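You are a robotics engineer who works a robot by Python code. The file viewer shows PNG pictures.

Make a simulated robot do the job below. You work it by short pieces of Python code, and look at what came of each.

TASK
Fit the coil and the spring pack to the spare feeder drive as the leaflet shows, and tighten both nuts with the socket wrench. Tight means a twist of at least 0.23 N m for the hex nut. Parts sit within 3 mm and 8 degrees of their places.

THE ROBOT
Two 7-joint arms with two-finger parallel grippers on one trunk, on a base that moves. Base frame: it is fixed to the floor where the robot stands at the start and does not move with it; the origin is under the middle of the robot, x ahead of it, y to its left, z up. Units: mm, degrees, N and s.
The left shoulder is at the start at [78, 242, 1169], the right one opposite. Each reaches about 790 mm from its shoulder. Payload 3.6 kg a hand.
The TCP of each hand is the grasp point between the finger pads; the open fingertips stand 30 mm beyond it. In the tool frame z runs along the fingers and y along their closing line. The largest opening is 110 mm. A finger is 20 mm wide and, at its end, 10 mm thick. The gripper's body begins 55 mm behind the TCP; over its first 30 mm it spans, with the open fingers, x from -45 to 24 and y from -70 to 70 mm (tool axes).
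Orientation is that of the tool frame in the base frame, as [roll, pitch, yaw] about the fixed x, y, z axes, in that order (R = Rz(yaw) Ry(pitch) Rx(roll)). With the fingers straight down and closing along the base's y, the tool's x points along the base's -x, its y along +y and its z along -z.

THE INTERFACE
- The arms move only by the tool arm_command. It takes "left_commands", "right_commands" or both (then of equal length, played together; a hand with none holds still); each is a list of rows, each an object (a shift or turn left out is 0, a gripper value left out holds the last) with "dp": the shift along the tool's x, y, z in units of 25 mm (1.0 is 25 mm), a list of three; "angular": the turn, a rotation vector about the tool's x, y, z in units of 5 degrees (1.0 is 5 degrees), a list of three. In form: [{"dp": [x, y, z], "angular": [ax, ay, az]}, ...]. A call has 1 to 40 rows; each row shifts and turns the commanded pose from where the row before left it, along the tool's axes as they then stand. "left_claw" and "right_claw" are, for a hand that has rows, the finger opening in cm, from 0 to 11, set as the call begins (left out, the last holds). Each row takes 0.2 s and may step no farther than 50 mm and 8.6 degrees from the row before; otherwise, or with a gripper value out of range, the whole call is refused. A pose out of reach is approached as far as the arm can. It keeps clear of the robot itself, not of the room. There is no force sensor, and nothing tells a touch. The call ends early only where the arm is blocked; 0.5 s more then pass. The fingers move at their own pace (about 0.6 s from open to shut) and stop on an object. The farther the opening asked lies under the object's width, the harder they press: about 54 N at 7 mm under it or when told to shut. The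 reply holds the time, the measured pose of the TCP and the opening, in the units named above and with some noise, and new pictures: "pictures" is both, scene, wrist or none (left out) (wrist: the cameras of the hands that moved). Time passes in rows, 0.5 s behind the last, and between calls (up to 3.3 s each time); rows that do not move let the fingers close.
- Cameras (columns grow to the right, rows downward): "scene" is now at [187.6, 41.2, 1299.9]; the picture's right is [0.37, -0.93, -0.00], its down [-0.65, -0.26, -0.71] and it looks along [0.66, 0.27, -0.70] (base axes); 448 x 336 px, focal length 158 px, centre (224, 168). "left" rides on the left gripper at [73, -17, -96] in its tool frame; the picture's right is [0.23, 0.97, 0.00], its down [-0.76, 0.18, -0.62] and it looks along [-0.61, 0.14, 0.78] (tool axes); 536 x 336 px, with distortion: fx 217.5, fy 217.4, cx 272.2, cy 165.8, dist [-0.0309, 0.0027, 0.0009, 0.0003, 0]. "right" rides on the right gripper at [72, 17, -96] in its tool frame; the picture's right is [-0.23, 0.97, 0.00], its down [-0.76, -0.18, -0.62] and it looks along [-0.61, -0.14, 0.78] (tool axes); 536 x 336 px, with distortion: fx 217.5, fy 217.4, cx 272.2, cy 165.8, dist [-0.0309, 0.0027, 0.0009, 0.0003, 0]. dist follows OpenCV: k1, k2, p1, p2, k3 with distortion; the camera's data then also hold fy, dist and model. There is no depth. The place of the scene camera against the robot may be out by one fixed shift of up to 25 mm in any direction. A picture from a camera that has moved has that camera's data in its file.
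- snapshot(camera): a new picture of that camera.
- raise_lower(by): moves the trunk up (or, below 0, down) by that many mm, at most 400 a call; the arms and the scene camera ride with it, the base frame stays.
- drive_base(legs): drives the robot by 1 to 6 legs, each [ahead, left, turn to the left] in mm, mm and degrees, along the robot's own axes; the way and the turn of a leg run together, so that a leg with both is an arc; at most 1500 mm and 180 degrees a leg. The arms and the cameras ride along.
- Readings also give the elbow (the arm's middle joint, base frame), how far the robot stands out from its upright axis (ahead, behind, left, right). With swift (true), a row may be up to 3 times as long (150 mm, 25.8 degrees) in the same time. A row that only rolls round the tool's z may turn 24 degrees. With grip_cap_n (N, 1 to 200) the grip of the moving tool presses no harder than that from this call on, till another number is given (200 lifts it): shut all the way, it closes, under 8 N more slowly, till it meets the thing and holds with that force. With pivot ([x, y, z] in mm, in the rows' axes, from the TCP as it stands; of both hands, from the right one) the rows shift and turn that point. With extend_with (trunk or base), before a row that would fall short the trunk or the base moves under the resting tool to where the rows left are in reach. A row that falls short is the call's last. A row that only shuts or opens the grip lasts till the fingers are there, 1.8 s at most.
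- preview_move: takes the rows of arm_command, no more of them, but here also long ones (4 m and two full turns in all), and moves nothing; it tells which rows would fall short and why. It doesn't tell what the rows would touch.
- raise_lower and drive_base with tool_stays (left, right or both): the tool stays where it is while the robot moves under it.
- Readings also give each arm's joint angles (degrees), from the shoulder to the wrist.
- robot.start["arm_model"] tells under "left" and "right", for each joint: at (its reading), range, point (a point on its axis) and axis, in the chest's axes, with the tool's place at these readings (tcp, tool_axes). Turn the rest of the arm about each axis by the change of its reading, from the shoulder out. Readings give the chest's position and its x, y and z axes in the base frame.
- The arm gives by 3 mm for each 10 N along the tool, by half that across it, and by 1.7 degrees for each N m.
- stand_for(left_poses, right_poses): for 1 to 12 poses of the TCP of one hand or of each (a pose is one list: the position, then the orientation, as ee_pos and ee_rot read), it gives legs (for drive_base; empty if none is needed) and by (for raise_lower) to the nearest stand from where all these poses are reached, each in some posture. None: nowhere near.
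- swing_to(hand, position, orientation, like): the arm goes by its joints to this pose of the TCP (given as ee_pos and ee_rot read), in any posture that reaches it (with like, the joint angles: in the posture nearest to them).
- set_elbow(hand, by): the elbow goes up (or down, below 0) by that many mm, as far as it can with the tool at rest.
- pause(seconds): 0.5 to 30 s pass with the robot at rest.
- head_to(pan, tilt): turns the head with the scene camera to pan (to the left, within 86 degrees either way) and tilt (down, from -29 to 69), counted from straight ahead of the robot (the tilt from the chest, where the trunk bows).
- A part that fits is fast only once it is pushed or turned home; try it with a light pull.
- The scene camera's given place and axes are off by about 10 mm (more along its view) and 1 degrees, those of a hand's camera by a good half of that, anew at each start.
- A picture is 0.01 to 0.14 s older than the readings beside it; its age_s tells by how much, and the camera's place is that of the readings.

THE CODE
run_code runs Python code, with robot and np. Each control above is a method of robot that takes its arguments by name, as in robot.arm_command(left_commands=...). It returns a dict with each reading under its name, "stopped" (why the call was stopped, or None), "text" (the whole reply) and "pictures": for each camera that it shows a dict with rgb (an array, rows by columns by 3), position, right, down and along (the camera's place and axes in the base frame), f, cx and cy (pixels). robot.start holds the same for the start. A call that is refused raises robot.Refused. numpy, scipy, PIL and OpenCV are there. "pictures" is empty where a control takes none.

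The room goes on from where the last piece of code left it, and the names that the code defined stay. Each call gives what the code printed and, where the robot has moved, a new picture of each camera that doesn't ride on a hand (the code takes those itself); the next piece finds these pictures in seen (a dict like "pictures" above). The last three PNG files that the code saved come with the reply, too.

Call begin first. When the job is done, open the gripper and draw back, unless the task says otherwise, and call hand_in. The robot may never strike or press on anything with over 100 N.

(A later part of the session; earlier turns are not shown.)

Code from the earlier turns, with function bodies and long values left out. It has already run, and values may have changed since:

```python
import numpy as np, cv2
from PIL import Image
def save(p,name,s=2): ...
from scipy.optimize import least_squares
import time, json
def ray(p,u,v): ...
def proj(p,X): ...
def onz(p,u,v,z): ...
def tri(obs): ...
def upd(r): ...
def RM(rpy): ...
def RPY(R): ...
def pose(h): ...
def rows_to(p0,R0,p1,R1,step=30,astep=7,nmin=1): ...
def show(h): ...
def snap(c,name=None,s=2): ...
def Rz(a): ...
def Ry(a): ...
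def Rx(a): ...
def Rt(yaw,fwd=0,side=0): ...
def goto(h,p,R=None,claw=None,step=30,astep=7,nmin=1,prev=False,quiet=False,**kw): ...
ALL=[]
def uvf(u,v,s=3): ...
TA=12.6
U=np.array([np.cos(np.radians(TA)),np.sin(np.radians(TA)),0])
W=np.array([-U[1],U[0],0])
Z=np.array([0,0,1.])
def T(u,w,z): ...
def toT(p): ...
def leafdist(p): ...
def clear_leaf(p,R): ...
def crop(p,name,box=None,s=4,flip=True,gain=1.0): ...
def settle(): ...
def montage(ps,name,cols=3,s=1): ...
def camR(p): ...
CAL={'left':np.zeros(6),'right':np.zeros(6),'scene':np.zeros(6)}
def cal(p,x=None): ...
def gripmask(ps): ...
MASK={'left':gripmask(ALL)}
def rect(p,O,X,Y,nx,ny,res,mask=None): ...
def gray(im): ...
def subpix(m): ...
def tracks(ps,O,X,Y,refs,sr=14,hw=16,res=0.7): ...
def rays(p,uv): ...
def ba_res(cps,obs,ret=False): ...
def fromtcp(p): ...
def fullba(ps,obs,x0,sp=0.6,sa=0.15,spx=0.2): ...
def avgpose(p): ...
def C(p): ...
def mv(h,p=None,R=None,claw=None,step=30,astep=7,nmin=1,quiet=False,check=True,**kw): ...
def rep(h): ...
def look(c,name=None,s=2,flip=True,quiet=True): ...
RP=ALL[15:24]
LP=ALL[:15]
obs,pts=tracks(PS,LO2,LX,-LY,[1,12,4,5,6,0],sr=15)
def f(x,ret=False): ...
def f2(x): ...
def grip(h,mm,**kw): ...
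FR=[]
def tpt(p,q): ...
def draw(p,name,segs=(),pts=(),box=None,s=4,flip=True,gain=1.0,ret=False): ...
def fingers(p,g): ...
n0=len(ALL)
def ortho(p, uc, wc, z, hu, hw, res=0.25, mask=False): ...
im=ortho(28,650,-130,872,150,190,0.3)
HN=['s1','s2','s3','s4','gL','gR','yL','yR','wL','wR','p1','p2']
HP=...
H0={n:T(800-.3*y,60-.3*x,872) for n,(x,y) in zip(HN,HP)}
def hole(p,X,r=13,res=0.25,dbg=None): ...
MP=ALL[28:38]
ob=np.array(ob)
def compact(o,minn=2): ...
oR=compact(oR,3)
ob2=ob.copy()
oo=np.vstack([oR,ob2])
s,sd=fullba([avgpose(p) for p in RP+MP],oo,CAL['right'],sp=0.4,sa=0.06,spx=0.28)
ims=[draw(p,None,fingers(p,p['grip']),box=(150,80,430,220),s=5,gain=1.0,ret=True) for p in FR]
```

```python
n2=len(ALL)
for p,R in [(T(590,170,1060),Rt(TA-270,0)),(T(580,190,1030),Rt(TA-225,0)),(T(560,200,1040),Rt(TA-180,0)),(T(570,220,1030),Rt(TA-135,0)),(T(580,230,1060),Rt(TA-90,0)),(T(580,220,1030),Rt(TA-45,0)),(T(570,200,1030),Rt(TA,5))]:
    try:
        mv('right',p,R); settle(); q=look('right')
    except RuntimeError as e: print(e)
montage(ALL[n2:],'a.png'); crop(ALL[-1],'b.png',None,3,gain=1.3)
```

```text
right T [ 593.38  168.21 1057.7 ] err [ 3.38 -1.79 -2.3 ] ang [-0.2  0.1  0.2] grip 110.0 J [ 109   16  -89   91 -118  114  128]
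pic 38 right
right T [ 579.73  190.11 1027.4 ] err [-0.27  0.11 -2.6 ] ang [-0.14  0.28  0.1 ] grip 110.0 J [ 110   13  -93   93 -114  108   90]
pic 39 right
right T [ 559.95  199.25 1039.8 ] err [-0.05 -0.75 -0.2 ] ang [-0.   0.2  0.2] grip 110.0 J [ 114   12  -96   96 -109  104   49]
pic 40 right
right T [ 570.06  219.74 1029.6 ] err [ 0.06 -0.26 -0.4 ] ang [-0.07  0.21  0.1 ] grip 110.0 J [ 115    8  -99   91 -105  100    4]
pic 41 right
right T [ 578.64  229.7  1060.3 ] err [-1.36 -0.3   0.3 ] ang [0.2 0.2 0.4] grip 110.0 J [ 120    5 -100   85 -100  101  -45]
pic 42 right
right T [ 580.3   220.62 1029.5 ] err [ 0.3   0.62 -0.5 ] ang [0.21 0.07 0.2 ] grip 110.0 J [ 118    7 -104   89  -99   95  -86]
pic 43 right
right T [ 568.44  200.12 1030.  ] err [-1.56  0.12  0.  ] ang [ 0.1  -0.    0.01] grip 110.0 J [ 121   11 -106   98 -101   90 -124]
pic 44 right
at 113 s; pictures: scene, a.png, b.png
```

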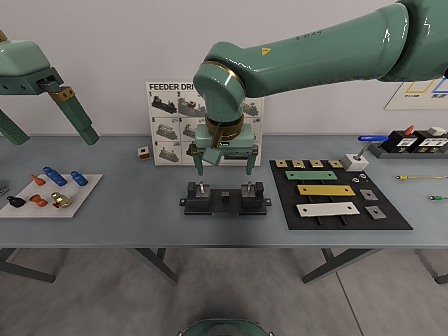

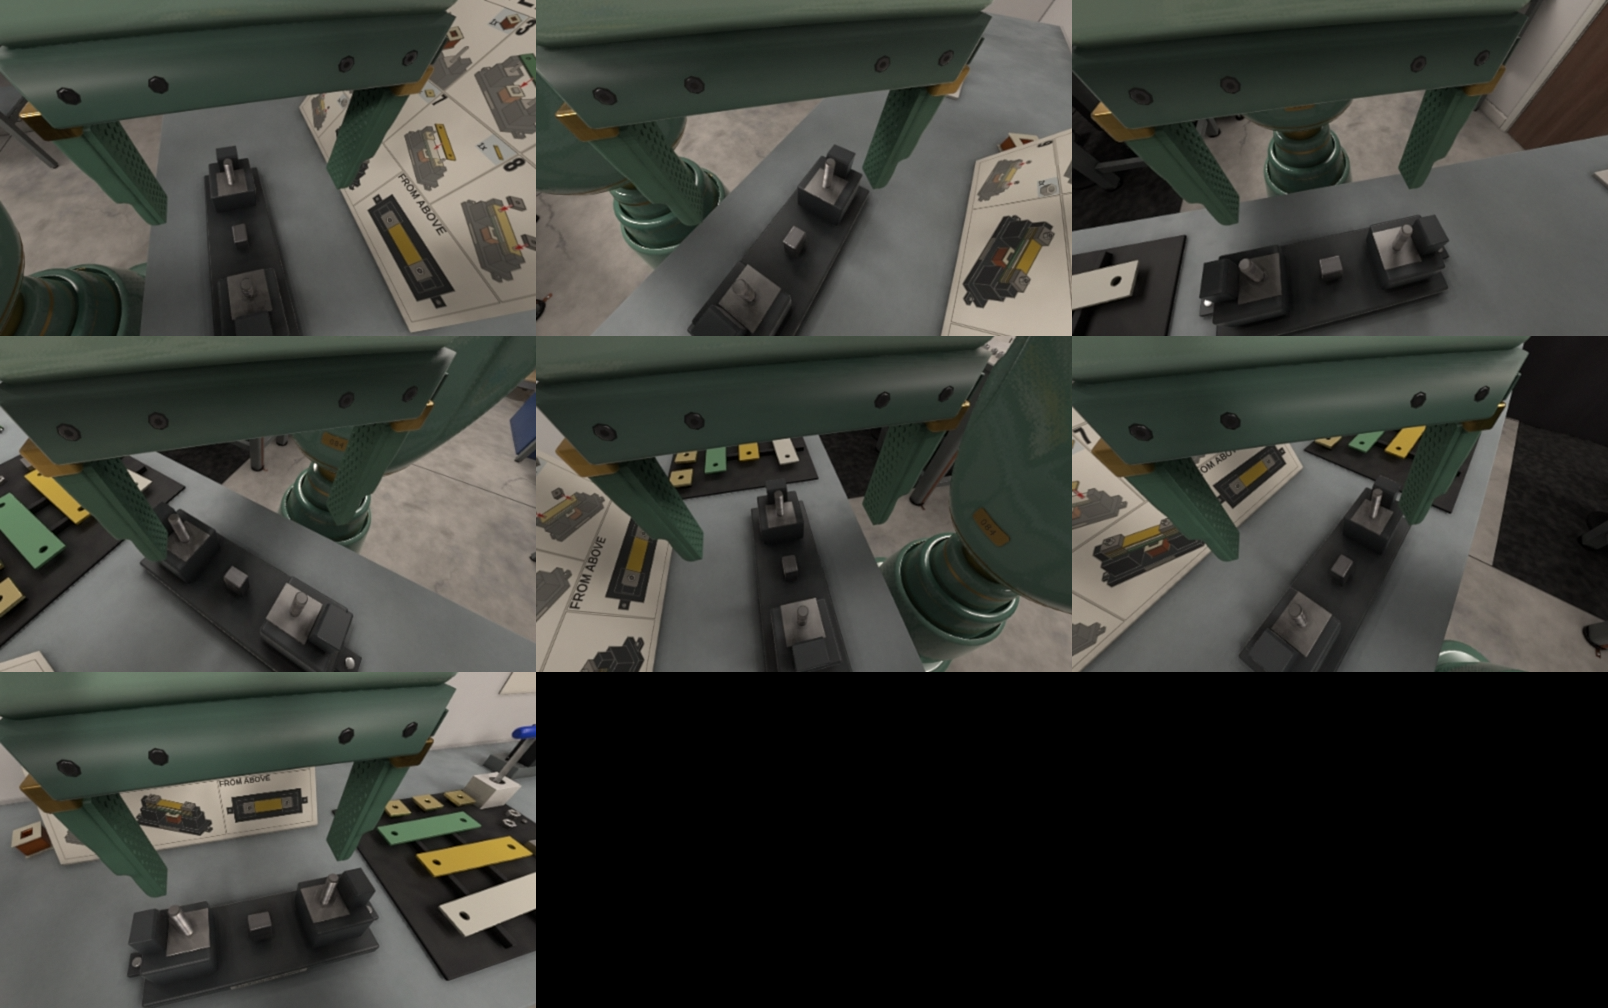

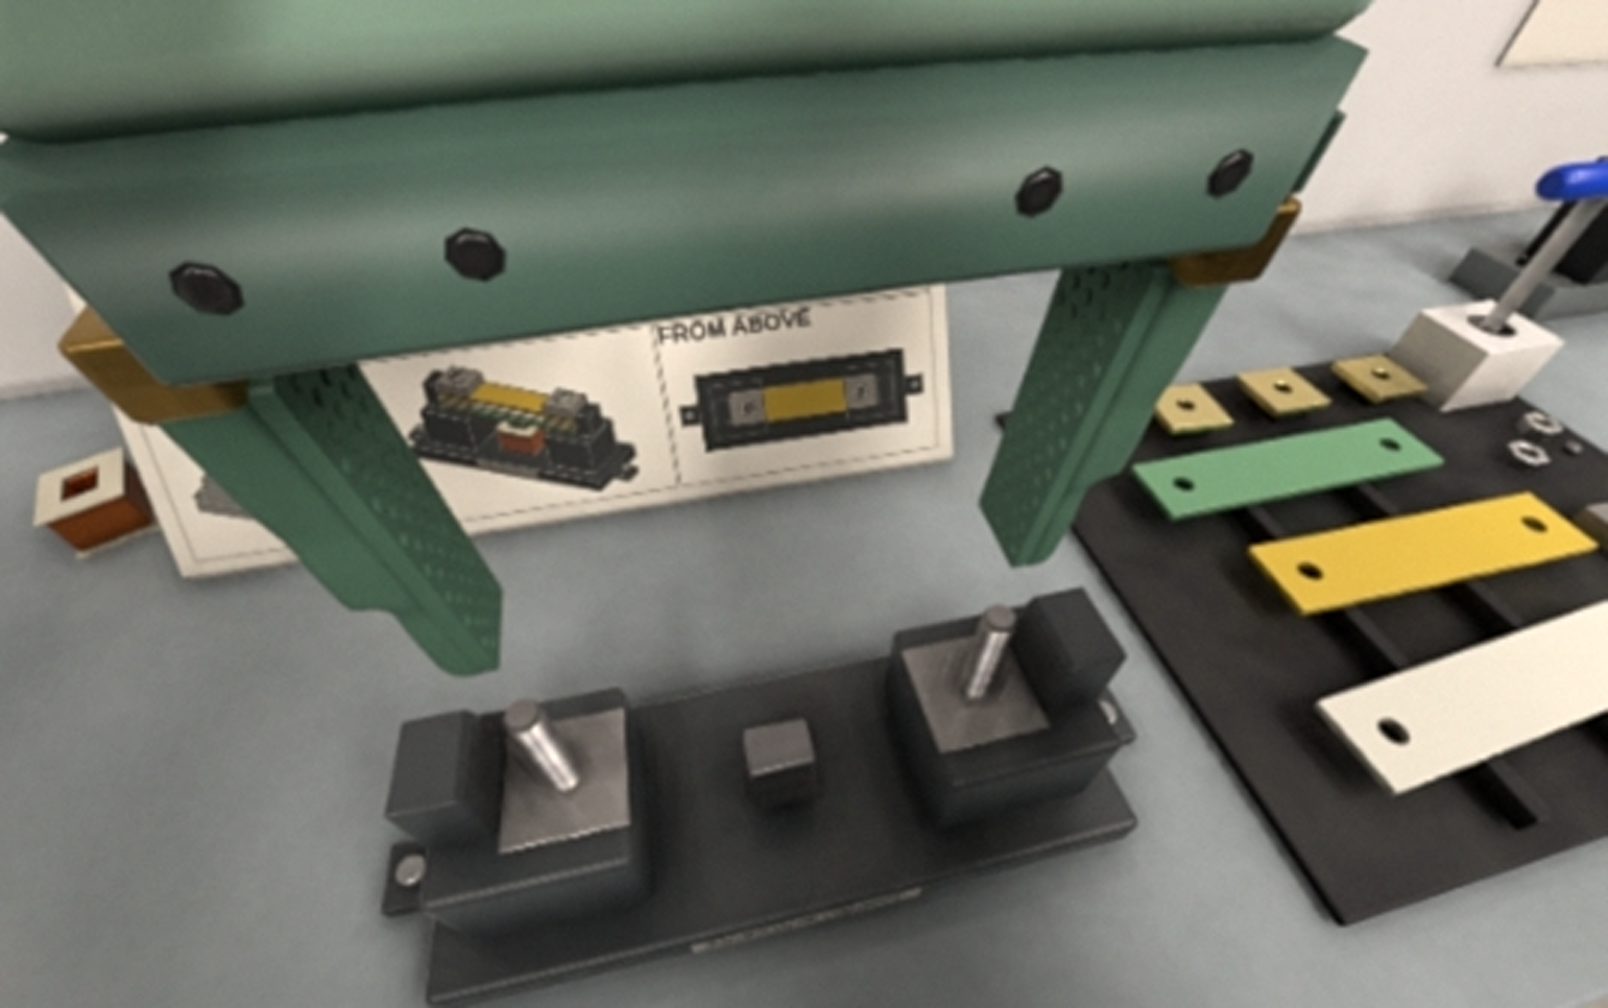

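```python
mv('right',T(580,60,1080),Rt(TA-45));mv('right',T(580,-100,1080),Rt(TA-90))
n3=len(ALL)
for p,R in [(T(600,330,1080),Rt(TA,0)),(T(570,200,1030),Rt(TA,0)),(T(575,215,1020),Rt(TA-45,0)),(T(575,200,1020),Rt(TA-90,0)),(T(570,200,1020),Rt(TA-135,0)),(T(560,200,1030),Rt(TA-180,0)),(T(575,200,1030),Rt(TA-90,0)),(T(575,200,1030),Rt(TA+40,0))]:
    try:
        mv('left',p,R); settle(); q=look('left')
    except RuntimeError as e: print(e)
montage(ALL[n3:],'a.png'); crop(ALL[n3+1],'b.png',None,3,gain=1.5)
```

```text
right T [ 579.08   60.23 1081.2 ] err [-0.92  0.23  1.2 ] ang [0.14 0.14 0.4 ] grip 110.0 J [ 128   33 -108  105  -98  100 -100]
right T [ 578.67 -101.17 1080.2 ] err [-1.33 -1.17  0.2 ] ang [0.3 0.  0.1] grip 110.0 J [ 134   56 -115  107 -106  108  -79]
left T [ 600.62  327.57 1079.4 ] err [ 0.62 -2.43 -0.6 ] ang [ 0.4  0.1 -0.2] grip 110.0 J [ 120   32  -98   99  143 -110  102]
pic 45 left
left T [ 572.16  197.03 1027.3 ] err [ 2.16 -2.97 -2.7 ] ang [ 0.2  0.1 -0.1] grip 110.0 J [ 115   12 -100   94  136 -100  111]
pic 46 left
left T [ 574.96  213.21 1018.7 ] err [-0.04 -1.79 -1.3 ] ang [-0.07 -0.07  0.2 ] grip 110.0 J [ 107   15  -91   96  132 -110   72]
pic 47 left
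left T [ 576.06  197.49 1019.3 ] err [ 1.06 -2.51 -0.7 ] ang [-0.2  0.1  0.1] grip 110.0 J [  99   12  -82   93  131 -121   33]
pic 48 left
left T [ 570.74  199.4  1019.8 ] err [ 0.74 -0.6  -0.2 ] ang [-0.14  0.   -0.2 ] grip 110.0 J [  92   11  -74   95  133 -133   -4]
pic 49 left
left T [ 561.73  198.95 1028.3 ] err [ 1.73 -1.05 -1.7 ] ang [-0.1  0.  -0.4] grip 110.0 J [  90   10  -70   97  137 -141  -42]
pic 50 left
left T [ 575.05  198.95 1029.4 ] err [ 0.05 -1.05 -0.6 ] ang [ 0.1 -0.3  0.2] grip 110.0 J [ 105   12  -88   93  133 -114   30]
pic 51 left
left T [ 576.8   199.89 1027.5 ] err [ 1.8  -0.11 -2.5 ] ang [ 0.21 -0.09  0.2 ] grip 110.0 J [ 128    8 -114   93  142  -84  139]
pic 52 left
at 139 s; pictures: scene, a.png, b.png
```

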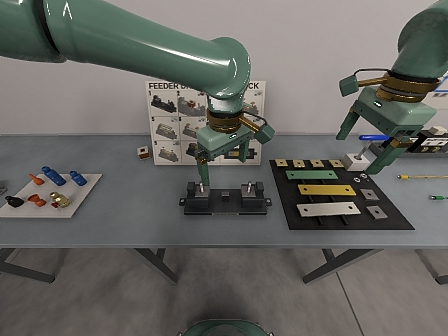

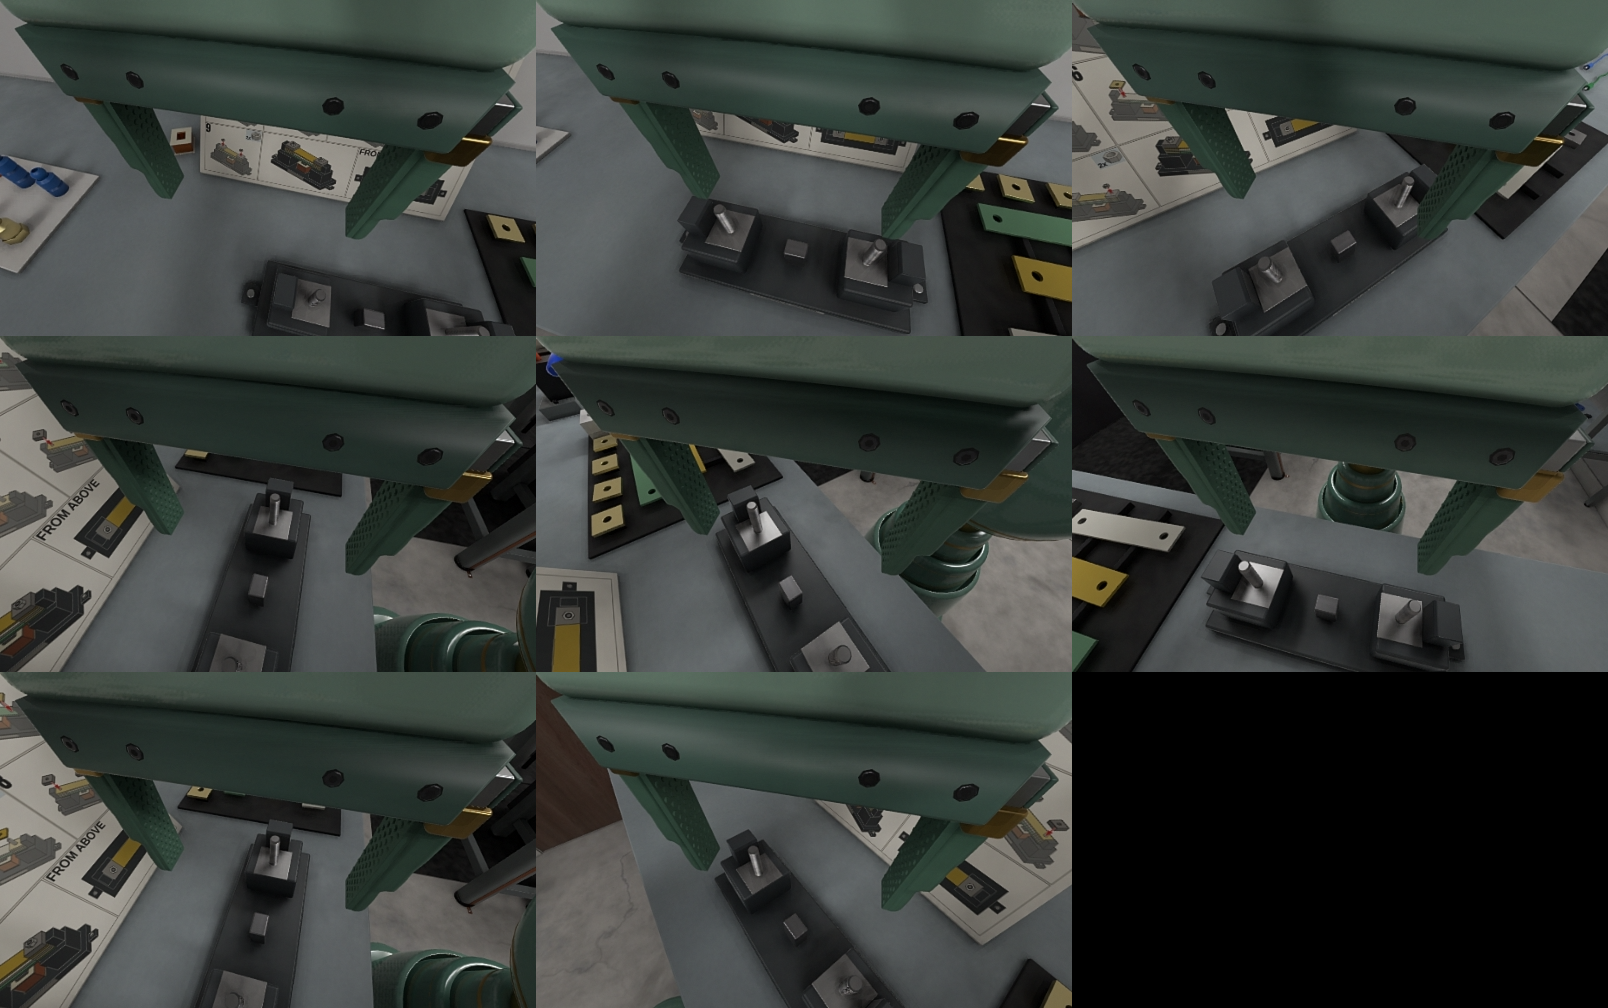

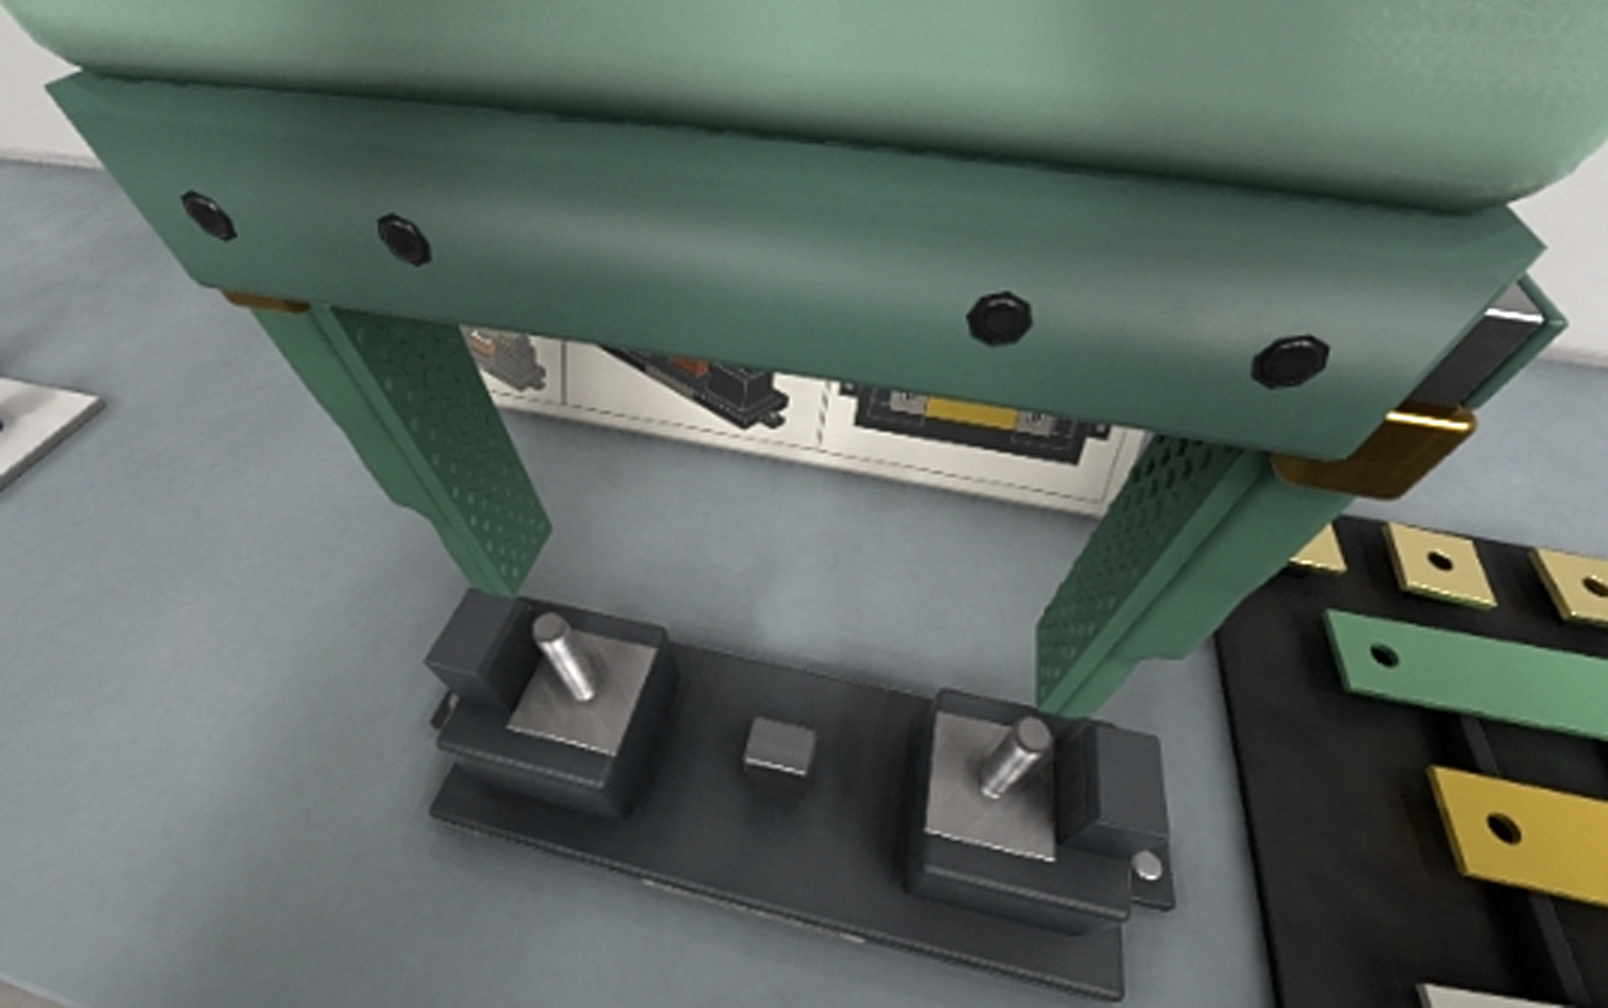

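```python
crop(ALL[50],'a.png',None,3,gain=1.5);crop(ALL[40],'b.png',None,3,gain=1.5)
```

```text
at 139 s; pictures: a.png, b.png
```

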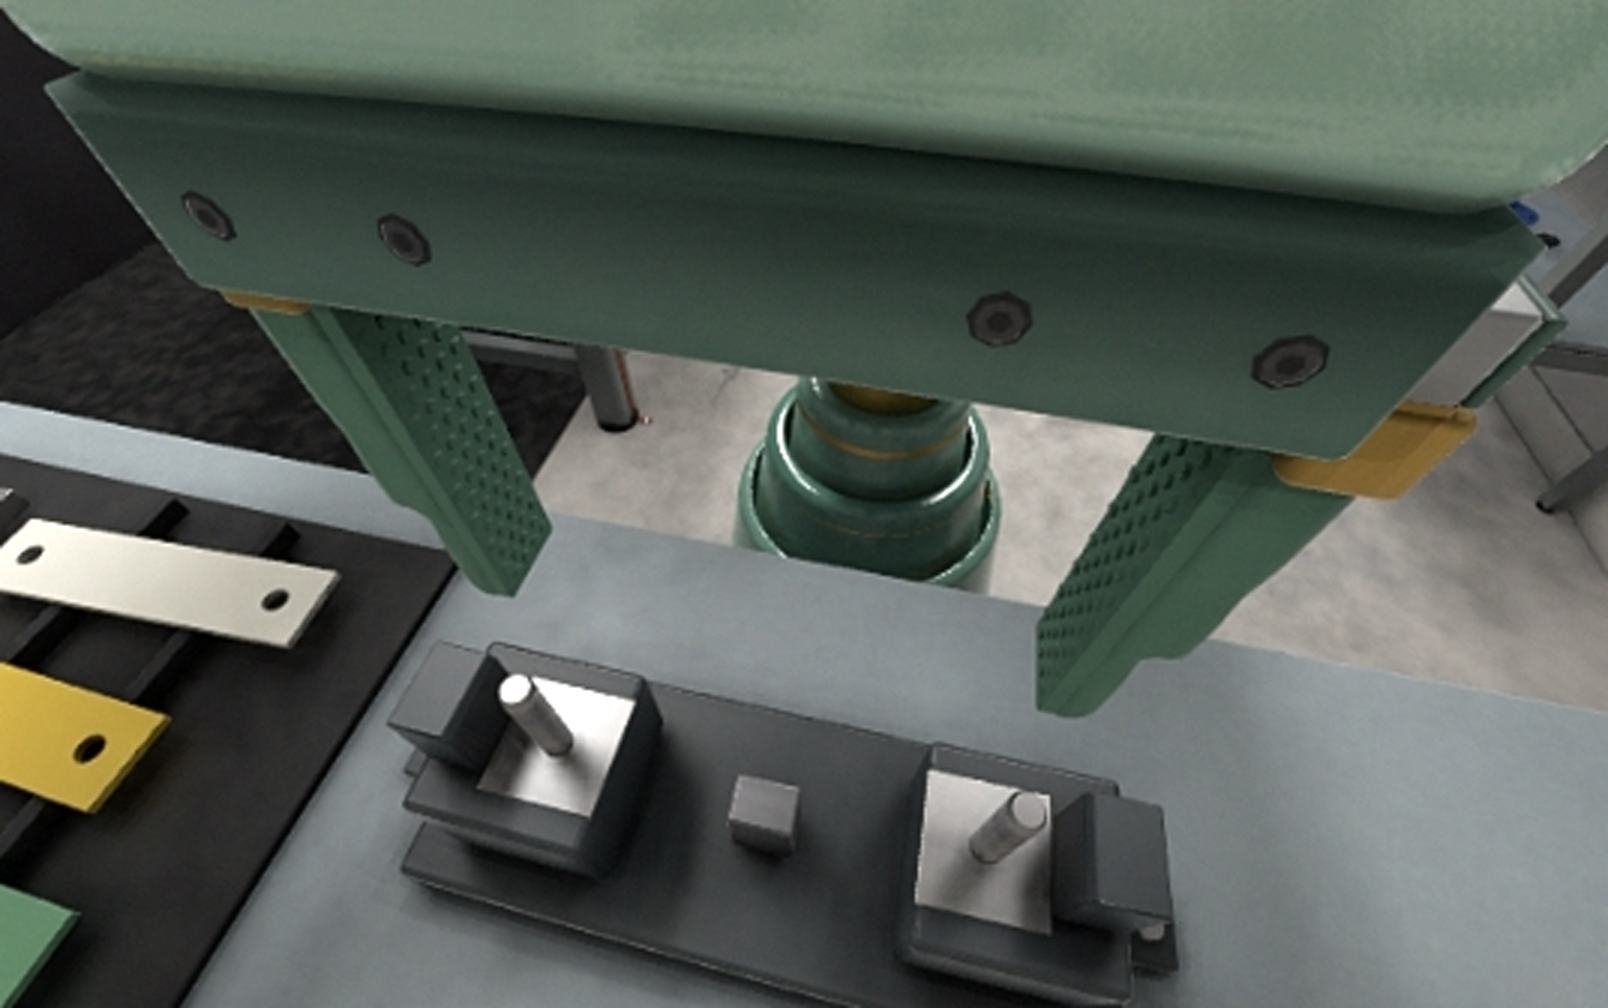

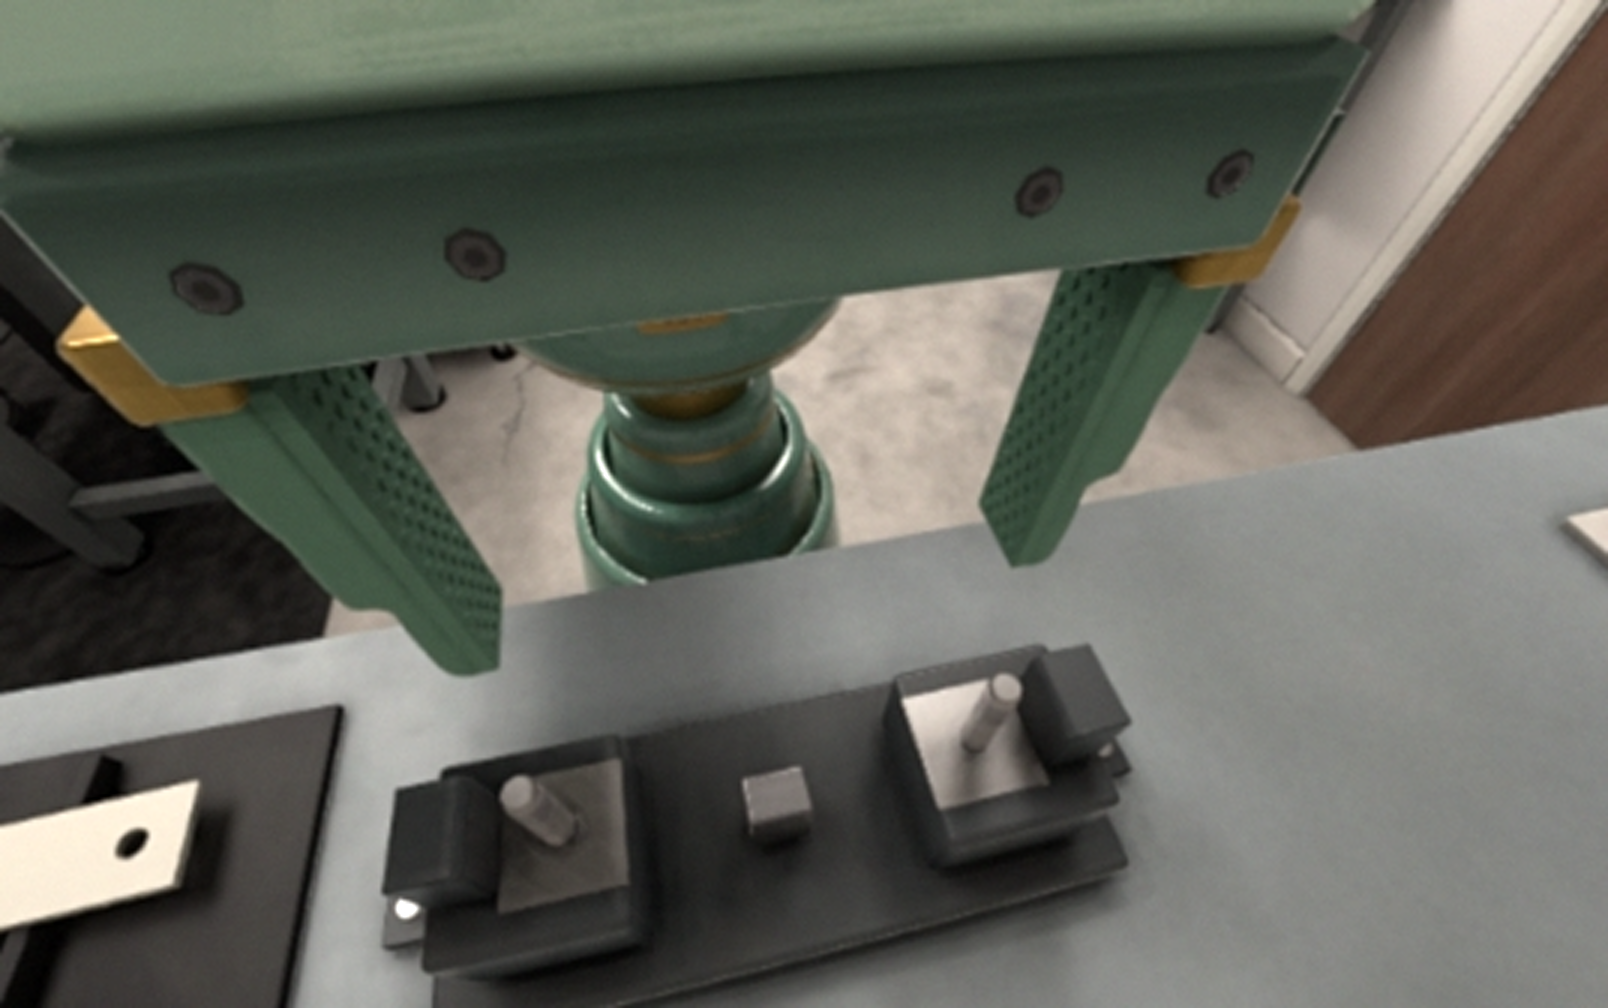

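```python
def tf(*a,s=3):
    X,res=tri([(C(i),*uvf(u,v,s)) for i,u,v in a]); return toT(X),res
D={'studL':[(46,550,628),(50,1027,810),(44,522,716),(40,1004,688)],
'studR':[(46,1031,733),(50,516,689),(44,1000,617),(40,519,792)],
'seatL near-left':[(46,508,727),(50,1050,794),(44,498,851),None],
'seatL near-right':[(46,613,754),(50,927,770),(44,631,824),(40,901,697)],
'seatL far-right':[(46,657,645),(50,914,904),(44,625,708),(40,941,809)],
'seatR near-left':[(46,924,829),(50,635,701),(44,943,752),(40,620,758)],
'seatR far-left':[(46,941,712),(50,591,816),(44,901,652),(40,628,884)],
'core far-left':[(46,753,716),(50,792,835),(44,743,728),(40,810,809)],
'core far-right':[(46,816,728),(50,728,819),(44,806,718),(40,748,821)],
'core near-right':[(46,807,774),(50,739,773),(44,813,761),(40,742,778)],
'core near-left':[(46,744,761),(50,800,785),(44,750,773),(40,803,766)],
'blockR far-left':[(46,1094,724),(50,444,736),(44,1035,598),(40,451,879)],
'blockR near-right':[(46,1167,837),(50,440,643),(44,1123,654),(40,397,790)]}
for n,o in D.items():
    print(n,'L',*tf(*o[:2]),'R',*(tf(*o[2:]) if o[3] else ()))
print('mat corner',tf((44,1344,918),(40,341,706)),tf((28,1120,815),(44,1344,918),(40,341,706)))
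```

```text
studL L [576.51 266.78 951.65] [0.6, 0.6] R [576.3  265.   954.25] [0.5, 0.5]
studR L [576.06 129.94 953.25] [0.3, 0.3] R [575.55 129.85 955.44] [0.1, 0.1]
seatL near-left L [557.32 285.58 910.03] [0.7, 0.7] R
seatL near-right L [557.59 248.09 909.01] [0.1, 0.1] R [557.19 245.8  913.1 ] [0.1, 0.1]
seatL far-right L [596.48 247.5  910.79] [0.4, 0.4] R [595.28 245.86 912.88] [0.3, 0.3]
seatR near-left L [557.3  148.84 910.37] [0.4, 0.4] R [556.78 148.22 913.1 ] [0.2, 0.2]
seatR far-left L [594.91 147.79 909.56] [1.3, 1.3] R [594.65 148.31 912.25] [0.4, 0.4]
core far-left L [583.79 209.36 898.32] [0.4, 0.4] R [583.81 207.38 903.12] [0.8, 0.8]
core far-right L [584.09 187.69 899.16] [1.1, 1.1] R [582.75 186.14 902.62] [0.1, 0.1]
core near-right L [568.87 187.29 897.34] [0.9, 0.9] R [568.29 186.96 900.63] [0.4, 0.4]
core near-left L [568.18 208.46 897.93] [0.5, 0.5] R [569.02 208.21 900.87] [0.4, 0.4]
blockR far-left L [589.1  107.93 937.88] [0.7, 0.7] R [588.84 107.38 939.34] [0.1, 0.1]
blockR near-right L [562.42  89.92 936.51] [0.8, 0.8] R [562.68  91.29 940.52] [0.4, 0.4]
mat corner (array([487.81,  19.23, 858.12]), [0.6, 0.6]) (array([487.65,  18.08, 856.44]), [0.6, 0.7, 0.9])
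at 139 s; pictures: none, as the robot has not moved
```

```python
from scipy.ndimage import map_coordinates
def seg_pts(a,b,n,m=0.12):
    a=np.array(a,float);b=np.array(b,float);t=np.linspace(m,1-m,n)[:,None]
    return a+(b-a)*t,np.tile((b-a)/np.linalg.norm(b-a),(n,1))
def circ_pts(c,r,n,X=None,Y=None,a0=0,a1=360):
    X=U if X is None else X;Y=W if Y is None else Y
    t=np.radians(np.linspace(a0,a1,n,endpoint=False))[:,None]
    return np.array(c)+r*(np.cos(t)*X+np.sin(t)*Y),-np.sin(t)*X+np.cos(t)*Y
def cat(l): return np.vstack([a for a,b in l]),np.vstack([b for a,b in l])
def find_edges(p,q,X,Tn,r=3.0,mask=None,minG=5,sig=0.6):
    uv=proj(q,X);t=proj(q,X+0.2*Tn)-uv;t/=np.linalg.norm(t,axis=1,keepdims=True)+1e-9;n=np.c_[-t[:,1],t[:,0]]
    if 'blur' not in p: p['blur']=cv2.GaussianBlur(p['rgb'].astype(np.float32),(0,0),sig)
    s=np.arange(-r-0.5,r+0.51,0.25);H,Wd=p['rgb'].shape[:2]
    prof=0
    for k in(-1,0,1):
        P=uv[:,None,:]+n[:,None,:]*s[None,:,None]+t[:,None,:]*k*0.8
        prof=prof+np.stack([map_coordinates(p['blur'][...,c],[P[...,1],P[...,0]],order=3,mode='nearest') for c in range(3)],-1)/3
    g=np.linalg.norm(prof[:,4:]-prof[:,:-4],axis=2)/np.sqrt(3);sg=s[2:-2]
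    i=np.argmax(g*np.exp(-0.5*(sg/(1.5*r))**2),1);ar=np.arange(len(i))
    for _ in range(3):
        i=np.where(g[ar,np.minimum(i+1,len(sg)-1)]>g[ar,i],np.minimum(i+1,len(sg)-1),np.where(g[ar,np.maximum(i-1,0)]>g[ar,i],np.maximum(i-1,0),i))
    ok=(i>0)&(i<len(sg)-1);i=np.clip(i,1,len(sg)-2)
    a,b,c=g[ar,i-1],g[ar,i],g[ar,i+1];d=sg[i]+0.25*np.clip(0.5*(a-c)/(a-2*b+c-1e-9),-1,1)
    ok&=(b>minG)&(uv[:,0]>3)&(uv[:,0]<Wd-4)&(uv[:,1]>3)&(uv[:,1]<H-4)&((X-q['position'])@q['along']>20)
    if mask is not None:
        ii=np.clip(np.round(uv).astype(int),0,[Wd-1,H-1]);ok&=~mask[ii[:,1],ii[:,0]]
    return uv+n*d[:,None],n,ok,b
def frame(uc,wc,yaw,z=0):
    R=Rz(TA+yaw); return T(uc,wc,z),R[:,0],R[:,1]
def drive_pts(d):
    uc,wc,yaw,zs,zt,hp,hs,rt,zc,cu,cw=d
    O,A,B=frame(uc,wc,yaw);l=[]
    for s_ in(1,-1):
        c=O+B*s_*hp+Z*zs
        cs=[c+A*a*hs+B*b*s_*hs for a,b in[(-1,1),(-1,-1),(1,-1),(1,1)]]
        l+=[seg_pts(cs[i],cs[i+1],8) for i in range(3)]
        l.append(circ_pts(O+B*s_*hp+Z*zt,rt,16,A,B))
    c=O+Z*zc;cs=[c+A*a*cu+B*b*cw for a,b in[(-1,1),(-1,-1),(1,-1),(1,1),(-1,1)]]
    l+=[seg_pts(cs[i],cs[i+1],4,0.2) for i in range(4)]
    return cat(l)
d0=np.array([576.2,197.5,0,912,954,68,19,4,901,7.5,10.5])
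DP=ALL[38:53]
def tile(ims,name,cols):
    h=max(i.shape[0] for i in ims);w=max(i.shape[1] for i in ims)
    ims=[cv2.copyMakeBorder(i,0,h-i.shape[0],0,w-i.shape[1],cv2.BORDER_CONSTANT) for i in ims]
    while len(ims)%cols: ims.append(np.zeros_like(ims[0]))
    Image.fromarray(np.vstack([np.hstack(ims[i:i+cols]) for i in range(0,len(ims),cols)])).save(name)
def zoom(p,X,half=30,s=6,gain=1.0,segs=(),pts=(),flip=True):
    u,v=np.round(proj(C(p),X)[0]).astype(int)
    u=int(np.clip(u,half,536-half));v=int(np.clip(v,half,336-half))
    return draw(p,None,segs,pts,(u-half,v-half,u+half,v+half),s,flip,gain,True)
X,_=drive_pts(d0)
tile([zoom(p,T(576.2,129.5,935),33,6,1.4,pts=X[40:80]) for p in DP[:7]+DP[8:13]],'a.png',4)
```

```text
at 139 s; pictures: a.png
```

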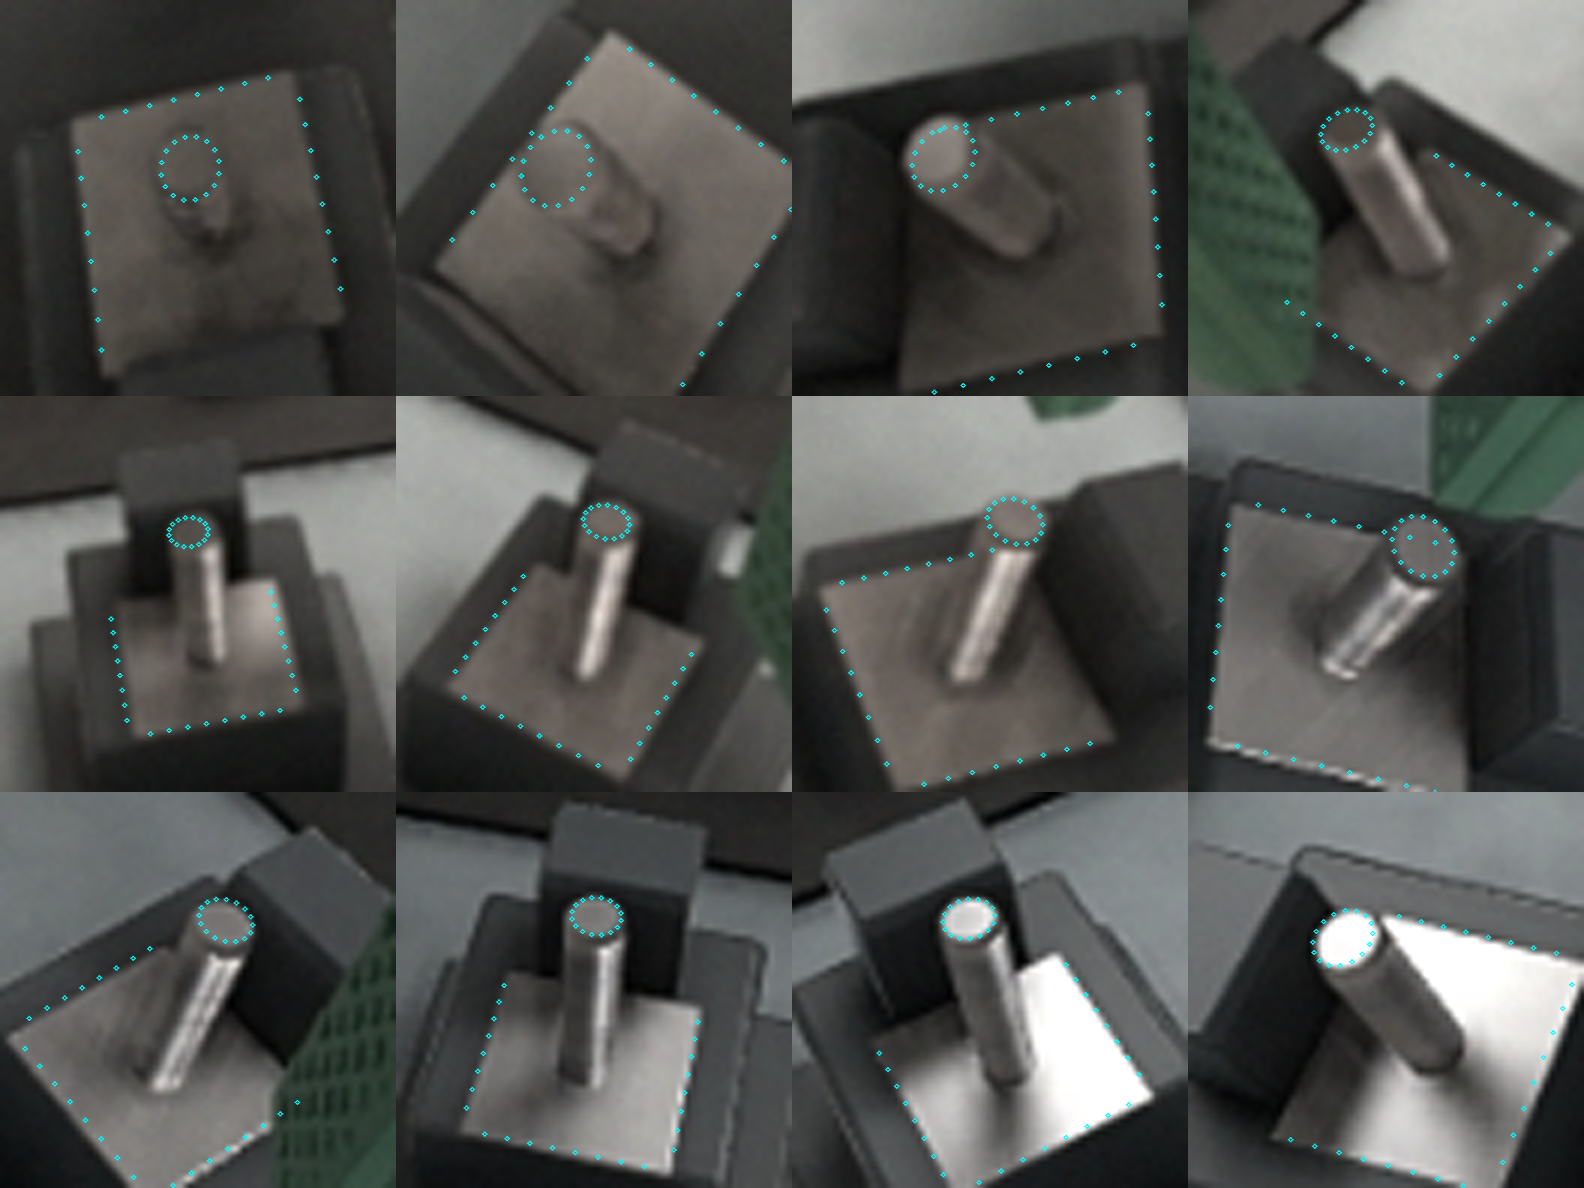

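```python
PRI={}
PRI['right']=(s.x[:6].copy(),np.linalg.inv(np.linalg.inv(s.jac.T@s.jac)[:6,:6]))
oL=compact(obs[obs[:,0]<15],3)
sL,sd=fullba([avgpose(p) for p in LP],oL,CAL['left'],sp=0.4,sa=0.06,spx=0.28); print(sL.x[:6],sd)
PRI['left']=(sL.x[:6].copy(),np.linalg.inv(np.linalg.inv(sL.jac.T@sL.jac)[:6,:6]))
def fit_model(ps,model,x0,free=None,sel=None,calfree=False,rs=(3,2,1.5),sp=0.4,sa=0.06,spx=0.5,posefree=True,minG=5,mask=True,verbose=True):
    x=np.array(x0,float).copy(); free=list(range(len(x))) if free is None else free; nf=len(free);n=len(ps)
    A=[avgpose(p) for p in ps]; dv=np.zeros((n,6)); cl=np.r_[CAL['left'],CAL['right']]
    def cams(cl,dv): return [cal(cal(a,cl[:6] if a['cam']=='left' else cl[6:]),d) for a,d in zip(A,dv)]
    def unpack(y):
        xx=x.copy();xx[free]=y[:nf];k=nf
        c=cl
        if calfree: c=y[k:k+12];k+=12
        d=y[k:].reshape(n,6) if posefree else dv
        return xx,c,d
    for r in rs:
        E=[]
        for p,q in zip(ps,cams(cl,dv)):
            X,Tn=model(x,q); e=find_edges(p,q,X,Tn,r,(MASK[p['cam']] if mask else None),minG)
            ok=e[2]&(sel(x,q) if sel else True);E.append((e[0],e[1],ok))
        def f(y):
            xx,c,d=unpack(y);out=[]
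            for q,(uv,nn,ok) in zip(cams(c,d),E):
                X,_=model(xx,q);out.append(((proj(q,X)-uv)*nn).sum(1)[ok]/spx)
            out=np.concatenate(out);out=np.sign(out)*np.sqrt(np.log1p(out**2))
            o=[out]
            if posefree:o+=[(d[:,:3]/sp).ravel(),(d[:,3:]/sa).ravel()]
            if calfree:
                for k,h in((0,'left'),(6,'right')):o.append(np.linalg.cholesky(PRI[h][1]).T@(c[k:k+6]-PRI[h][0]))
            return np.concatenate(o)
        y0=np.r_[x[free],cl if calfree else [],dv.ravel() if posefree else []]
        s=least_squares(f,y0,max_nfev=12,diff_step=None,x_scale=1.0)
        x,cl,dv=unpack(s.x)
    ne=sum(e[2].sum() for e in E)
    sd=np.sqrt(np.diag(np.linalg.pinv(s.jac.T@s.jac)))
    if verbose: print('fit',x,'sd',sd[:nf],'n',ne,'med px',np.round(np.median(np.abs(s.fun[:ne]))*spx,2))
    return x,cl,dv,sd
nosel=np.ones(96,bool);nosel[24:40]=False;nosel[64:80]=False
t0=time.time()
d1,cl,dv,sd=fit_model(DP,lambda x,q:drive_pts(x),d0,free=[0,1,2,3,5,6,8,9,10],sel=lambda x,q:nosel,calfree=True)
print(cl,sd[9:21],dv.std(0),time.time()-t0);print(CAL)
```

```text
[-2.49  2.21  3.54  0.17 -0.29 -0.1 ] [0.36 0.49 0.45 0.05 0.06 0.06]
fit [576.05 197.96  -0.29 911.42 954.    68.11  19.12   4.   899.28   7.69  10.62] sd [0.13 0.14 0.06 0.65 0.16 0.05 0.69 0.06 0.06] n 912 med px 0.12
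[-2.73  2.54  3.75  0.15 -0.29 -0.08 -6.42 -3.15 -0.84  0.06  0.13 -0.41] [0.25 0.36 0.39 0.04 0.05 0.05 0.31 0.38 0.45 0.05 0.06 0.06] [0.37 0.25 0.18 0.03 0.03 0.03] 86.93603038787842
{'left': array([-2.52,  2.28,  3.5 ,  0.17, -0.29, -0.11]), 'right': array([-6.41, -3.31, -0.14,  0.09,  0.08, -0.31]), 'scene': array([0., 0., 0., 0., 0., 0.])}
at 139 s; pictures: none, as the robot has not moved
```

```python
CAL['left']=cl[:6].copy();CAL['right']=cl[6:].copy()
for p,d in zip(DP,dv): p['dv']=d
def C(p):
    p=ALL[p] if isinstance(p,(int,np.integer)) else p
    q=cal(avgpose(p))
    return cal(q,p['dv']) if 'dv' in p else q
DO,DA,DB=frame(*d1[:3]); ZS=d1[3]; DY=TA+d1[2]
STUD={'L':DO+DB*68,'R':DO-DB*68}
def cyl_sil(c,r,z0,z1,q,n=6):
    v=(c-q['position'])*[1,1,0];D=np.linalg.norm(v);v/=D;s_=np.cross(Z,v);k=min(r/D,0.99)
    return [seg_pts(c*[1,1,0]+r*(sg*s_*np.sqrt(1-k*k)-v*k)+Z*z0,c*[1,1,0]+r*(sg*s_*np.sqrt(1-k*k)-v*k)+Z*z1,n,0) for sg in(1,-1)]
def ring(c,r,n=24): P=circ_pts(c,r,n)[0]; return np.vstack([P,P[:1]])
def studsegs(n,q,r=4.75,zt=954): 
    c=STUD[n];return [ring(c+Z*zt,r-0.9),ring(c+Z*ZS,r)]+[a for a,b in cyl_sil(c,r,ZS,zt-1,q,2)]
tile([zoom(ALL[i],STUD[n]+Z*935,22,9,1.4,segs=studsegs(n,C(i))) for i,n in[(46,'R'),(47,'R'),(48,'R'),(49,'R'),(50,'R'),(46,'L'),(50,'L'),(52,'L'),(44,'L'),(44,'R'),(40,'L'),(42,'R')]],'a.png',4)
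for k,n in enumerate(HN):
    X,res=tri([(C(MP[int(o[0])]),o[2],o[3]) for o in ob if o[1]==k]); H0[n]=X; print(n,toT(X),res)
print('mat corner',tf((28,1120,815),(44,1344,918),(40,341,706)))
n4=len(ALL)
mv('left',T(600,400,1060),Rt(TA,0))
for p,R in [(T(700,560,1020),Rt(TA,10)),(T(720,600,990),Rt(TA-45,10))]:
    try:
        mv('left',p,R); settle(); q=look('left')
    except RuntimeError as e: print(e)
crop(ALL[-2],'b.png',None,3,gain=1.3);crop(ALL[-1],'c.png',None,3,gain=1.3)
```

```text
s1 [739.07 -19.22 871.93] [0.2, 1.0, 0.7, 0.6]
s2 [735.6  -85.34 872.16] [0.3, 0.2, 0.5, 0.0, 1.0, 0.6, 0.5]
s3 [ 736.12 -155.15  872.95] [0.1, 0.4, 0.3]
s4 [ 733.32 -228.17  872.55] [0.3, 0.4, 0.2, 0.5, 0.4, 0.6]
gL [677.14 -42.68 870.37] [0.4, 0.2, 0.7, 0.7, 0.5, 0.9]
gR [ 676.99 -179.12  871.29] [0.4, 0.4, 0.4, 0.2, 0.4, 0.3, 1.0, 0.7]
yL [610.95 -65.37 870.74] [0.4, 0.1, 0.4, 0.2, 0.8, 0.6, 0.4, 0.8]
yR [ 608.03 -201.98  870.63] [0.3, 0.3, 0.3, 0.1, 0.3, 0.5]
wL [534.93 -38.83 870.11] [0.6, 0.1, 0.4, 0.1, 0.7, 0.6, 0.3]
wR [ 542.3  -175.1   871.41] [0.5, 0.0, 0.4, 1.0, 0.7, 0.8]
p1 [ 592.68 -267.4   867.42] [0.3, 0.1, 0.5, 0.7]
p2 [ 529.66 -248.41  867.12] [0.3, 0.2, 0.2]
mat corner (array([487.33,  17.92, 855.76]), [0.2, 0.8, 1.0])
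left T [ 600.08  399.42 1057.8 ] err [ 0.08 -0.58 -2.2 ] ang [-0.3 -0.1 -0.3] grip 110.0 J [ 126   42 -109  104  140 -102   90]
left T [ 701.22  558.48 1020.5 ] err [ 1.22 -1.52  0.5 ] ang [-0.1   0.1   0.18] grip 110.0 J [ 114   53 -104   83  123  -96   59]
pic 53 left
left T [720.46 599.17 989.6 ] err [ 0.46 -0.83 -0.4 ] ang [ 0.07 -0.35  0.15] grip 110.0 J [102  52 -92  67 126 -98   0]
pic 54 left
at 145 s; pictures: scene, a.png, b.png, c.png
```

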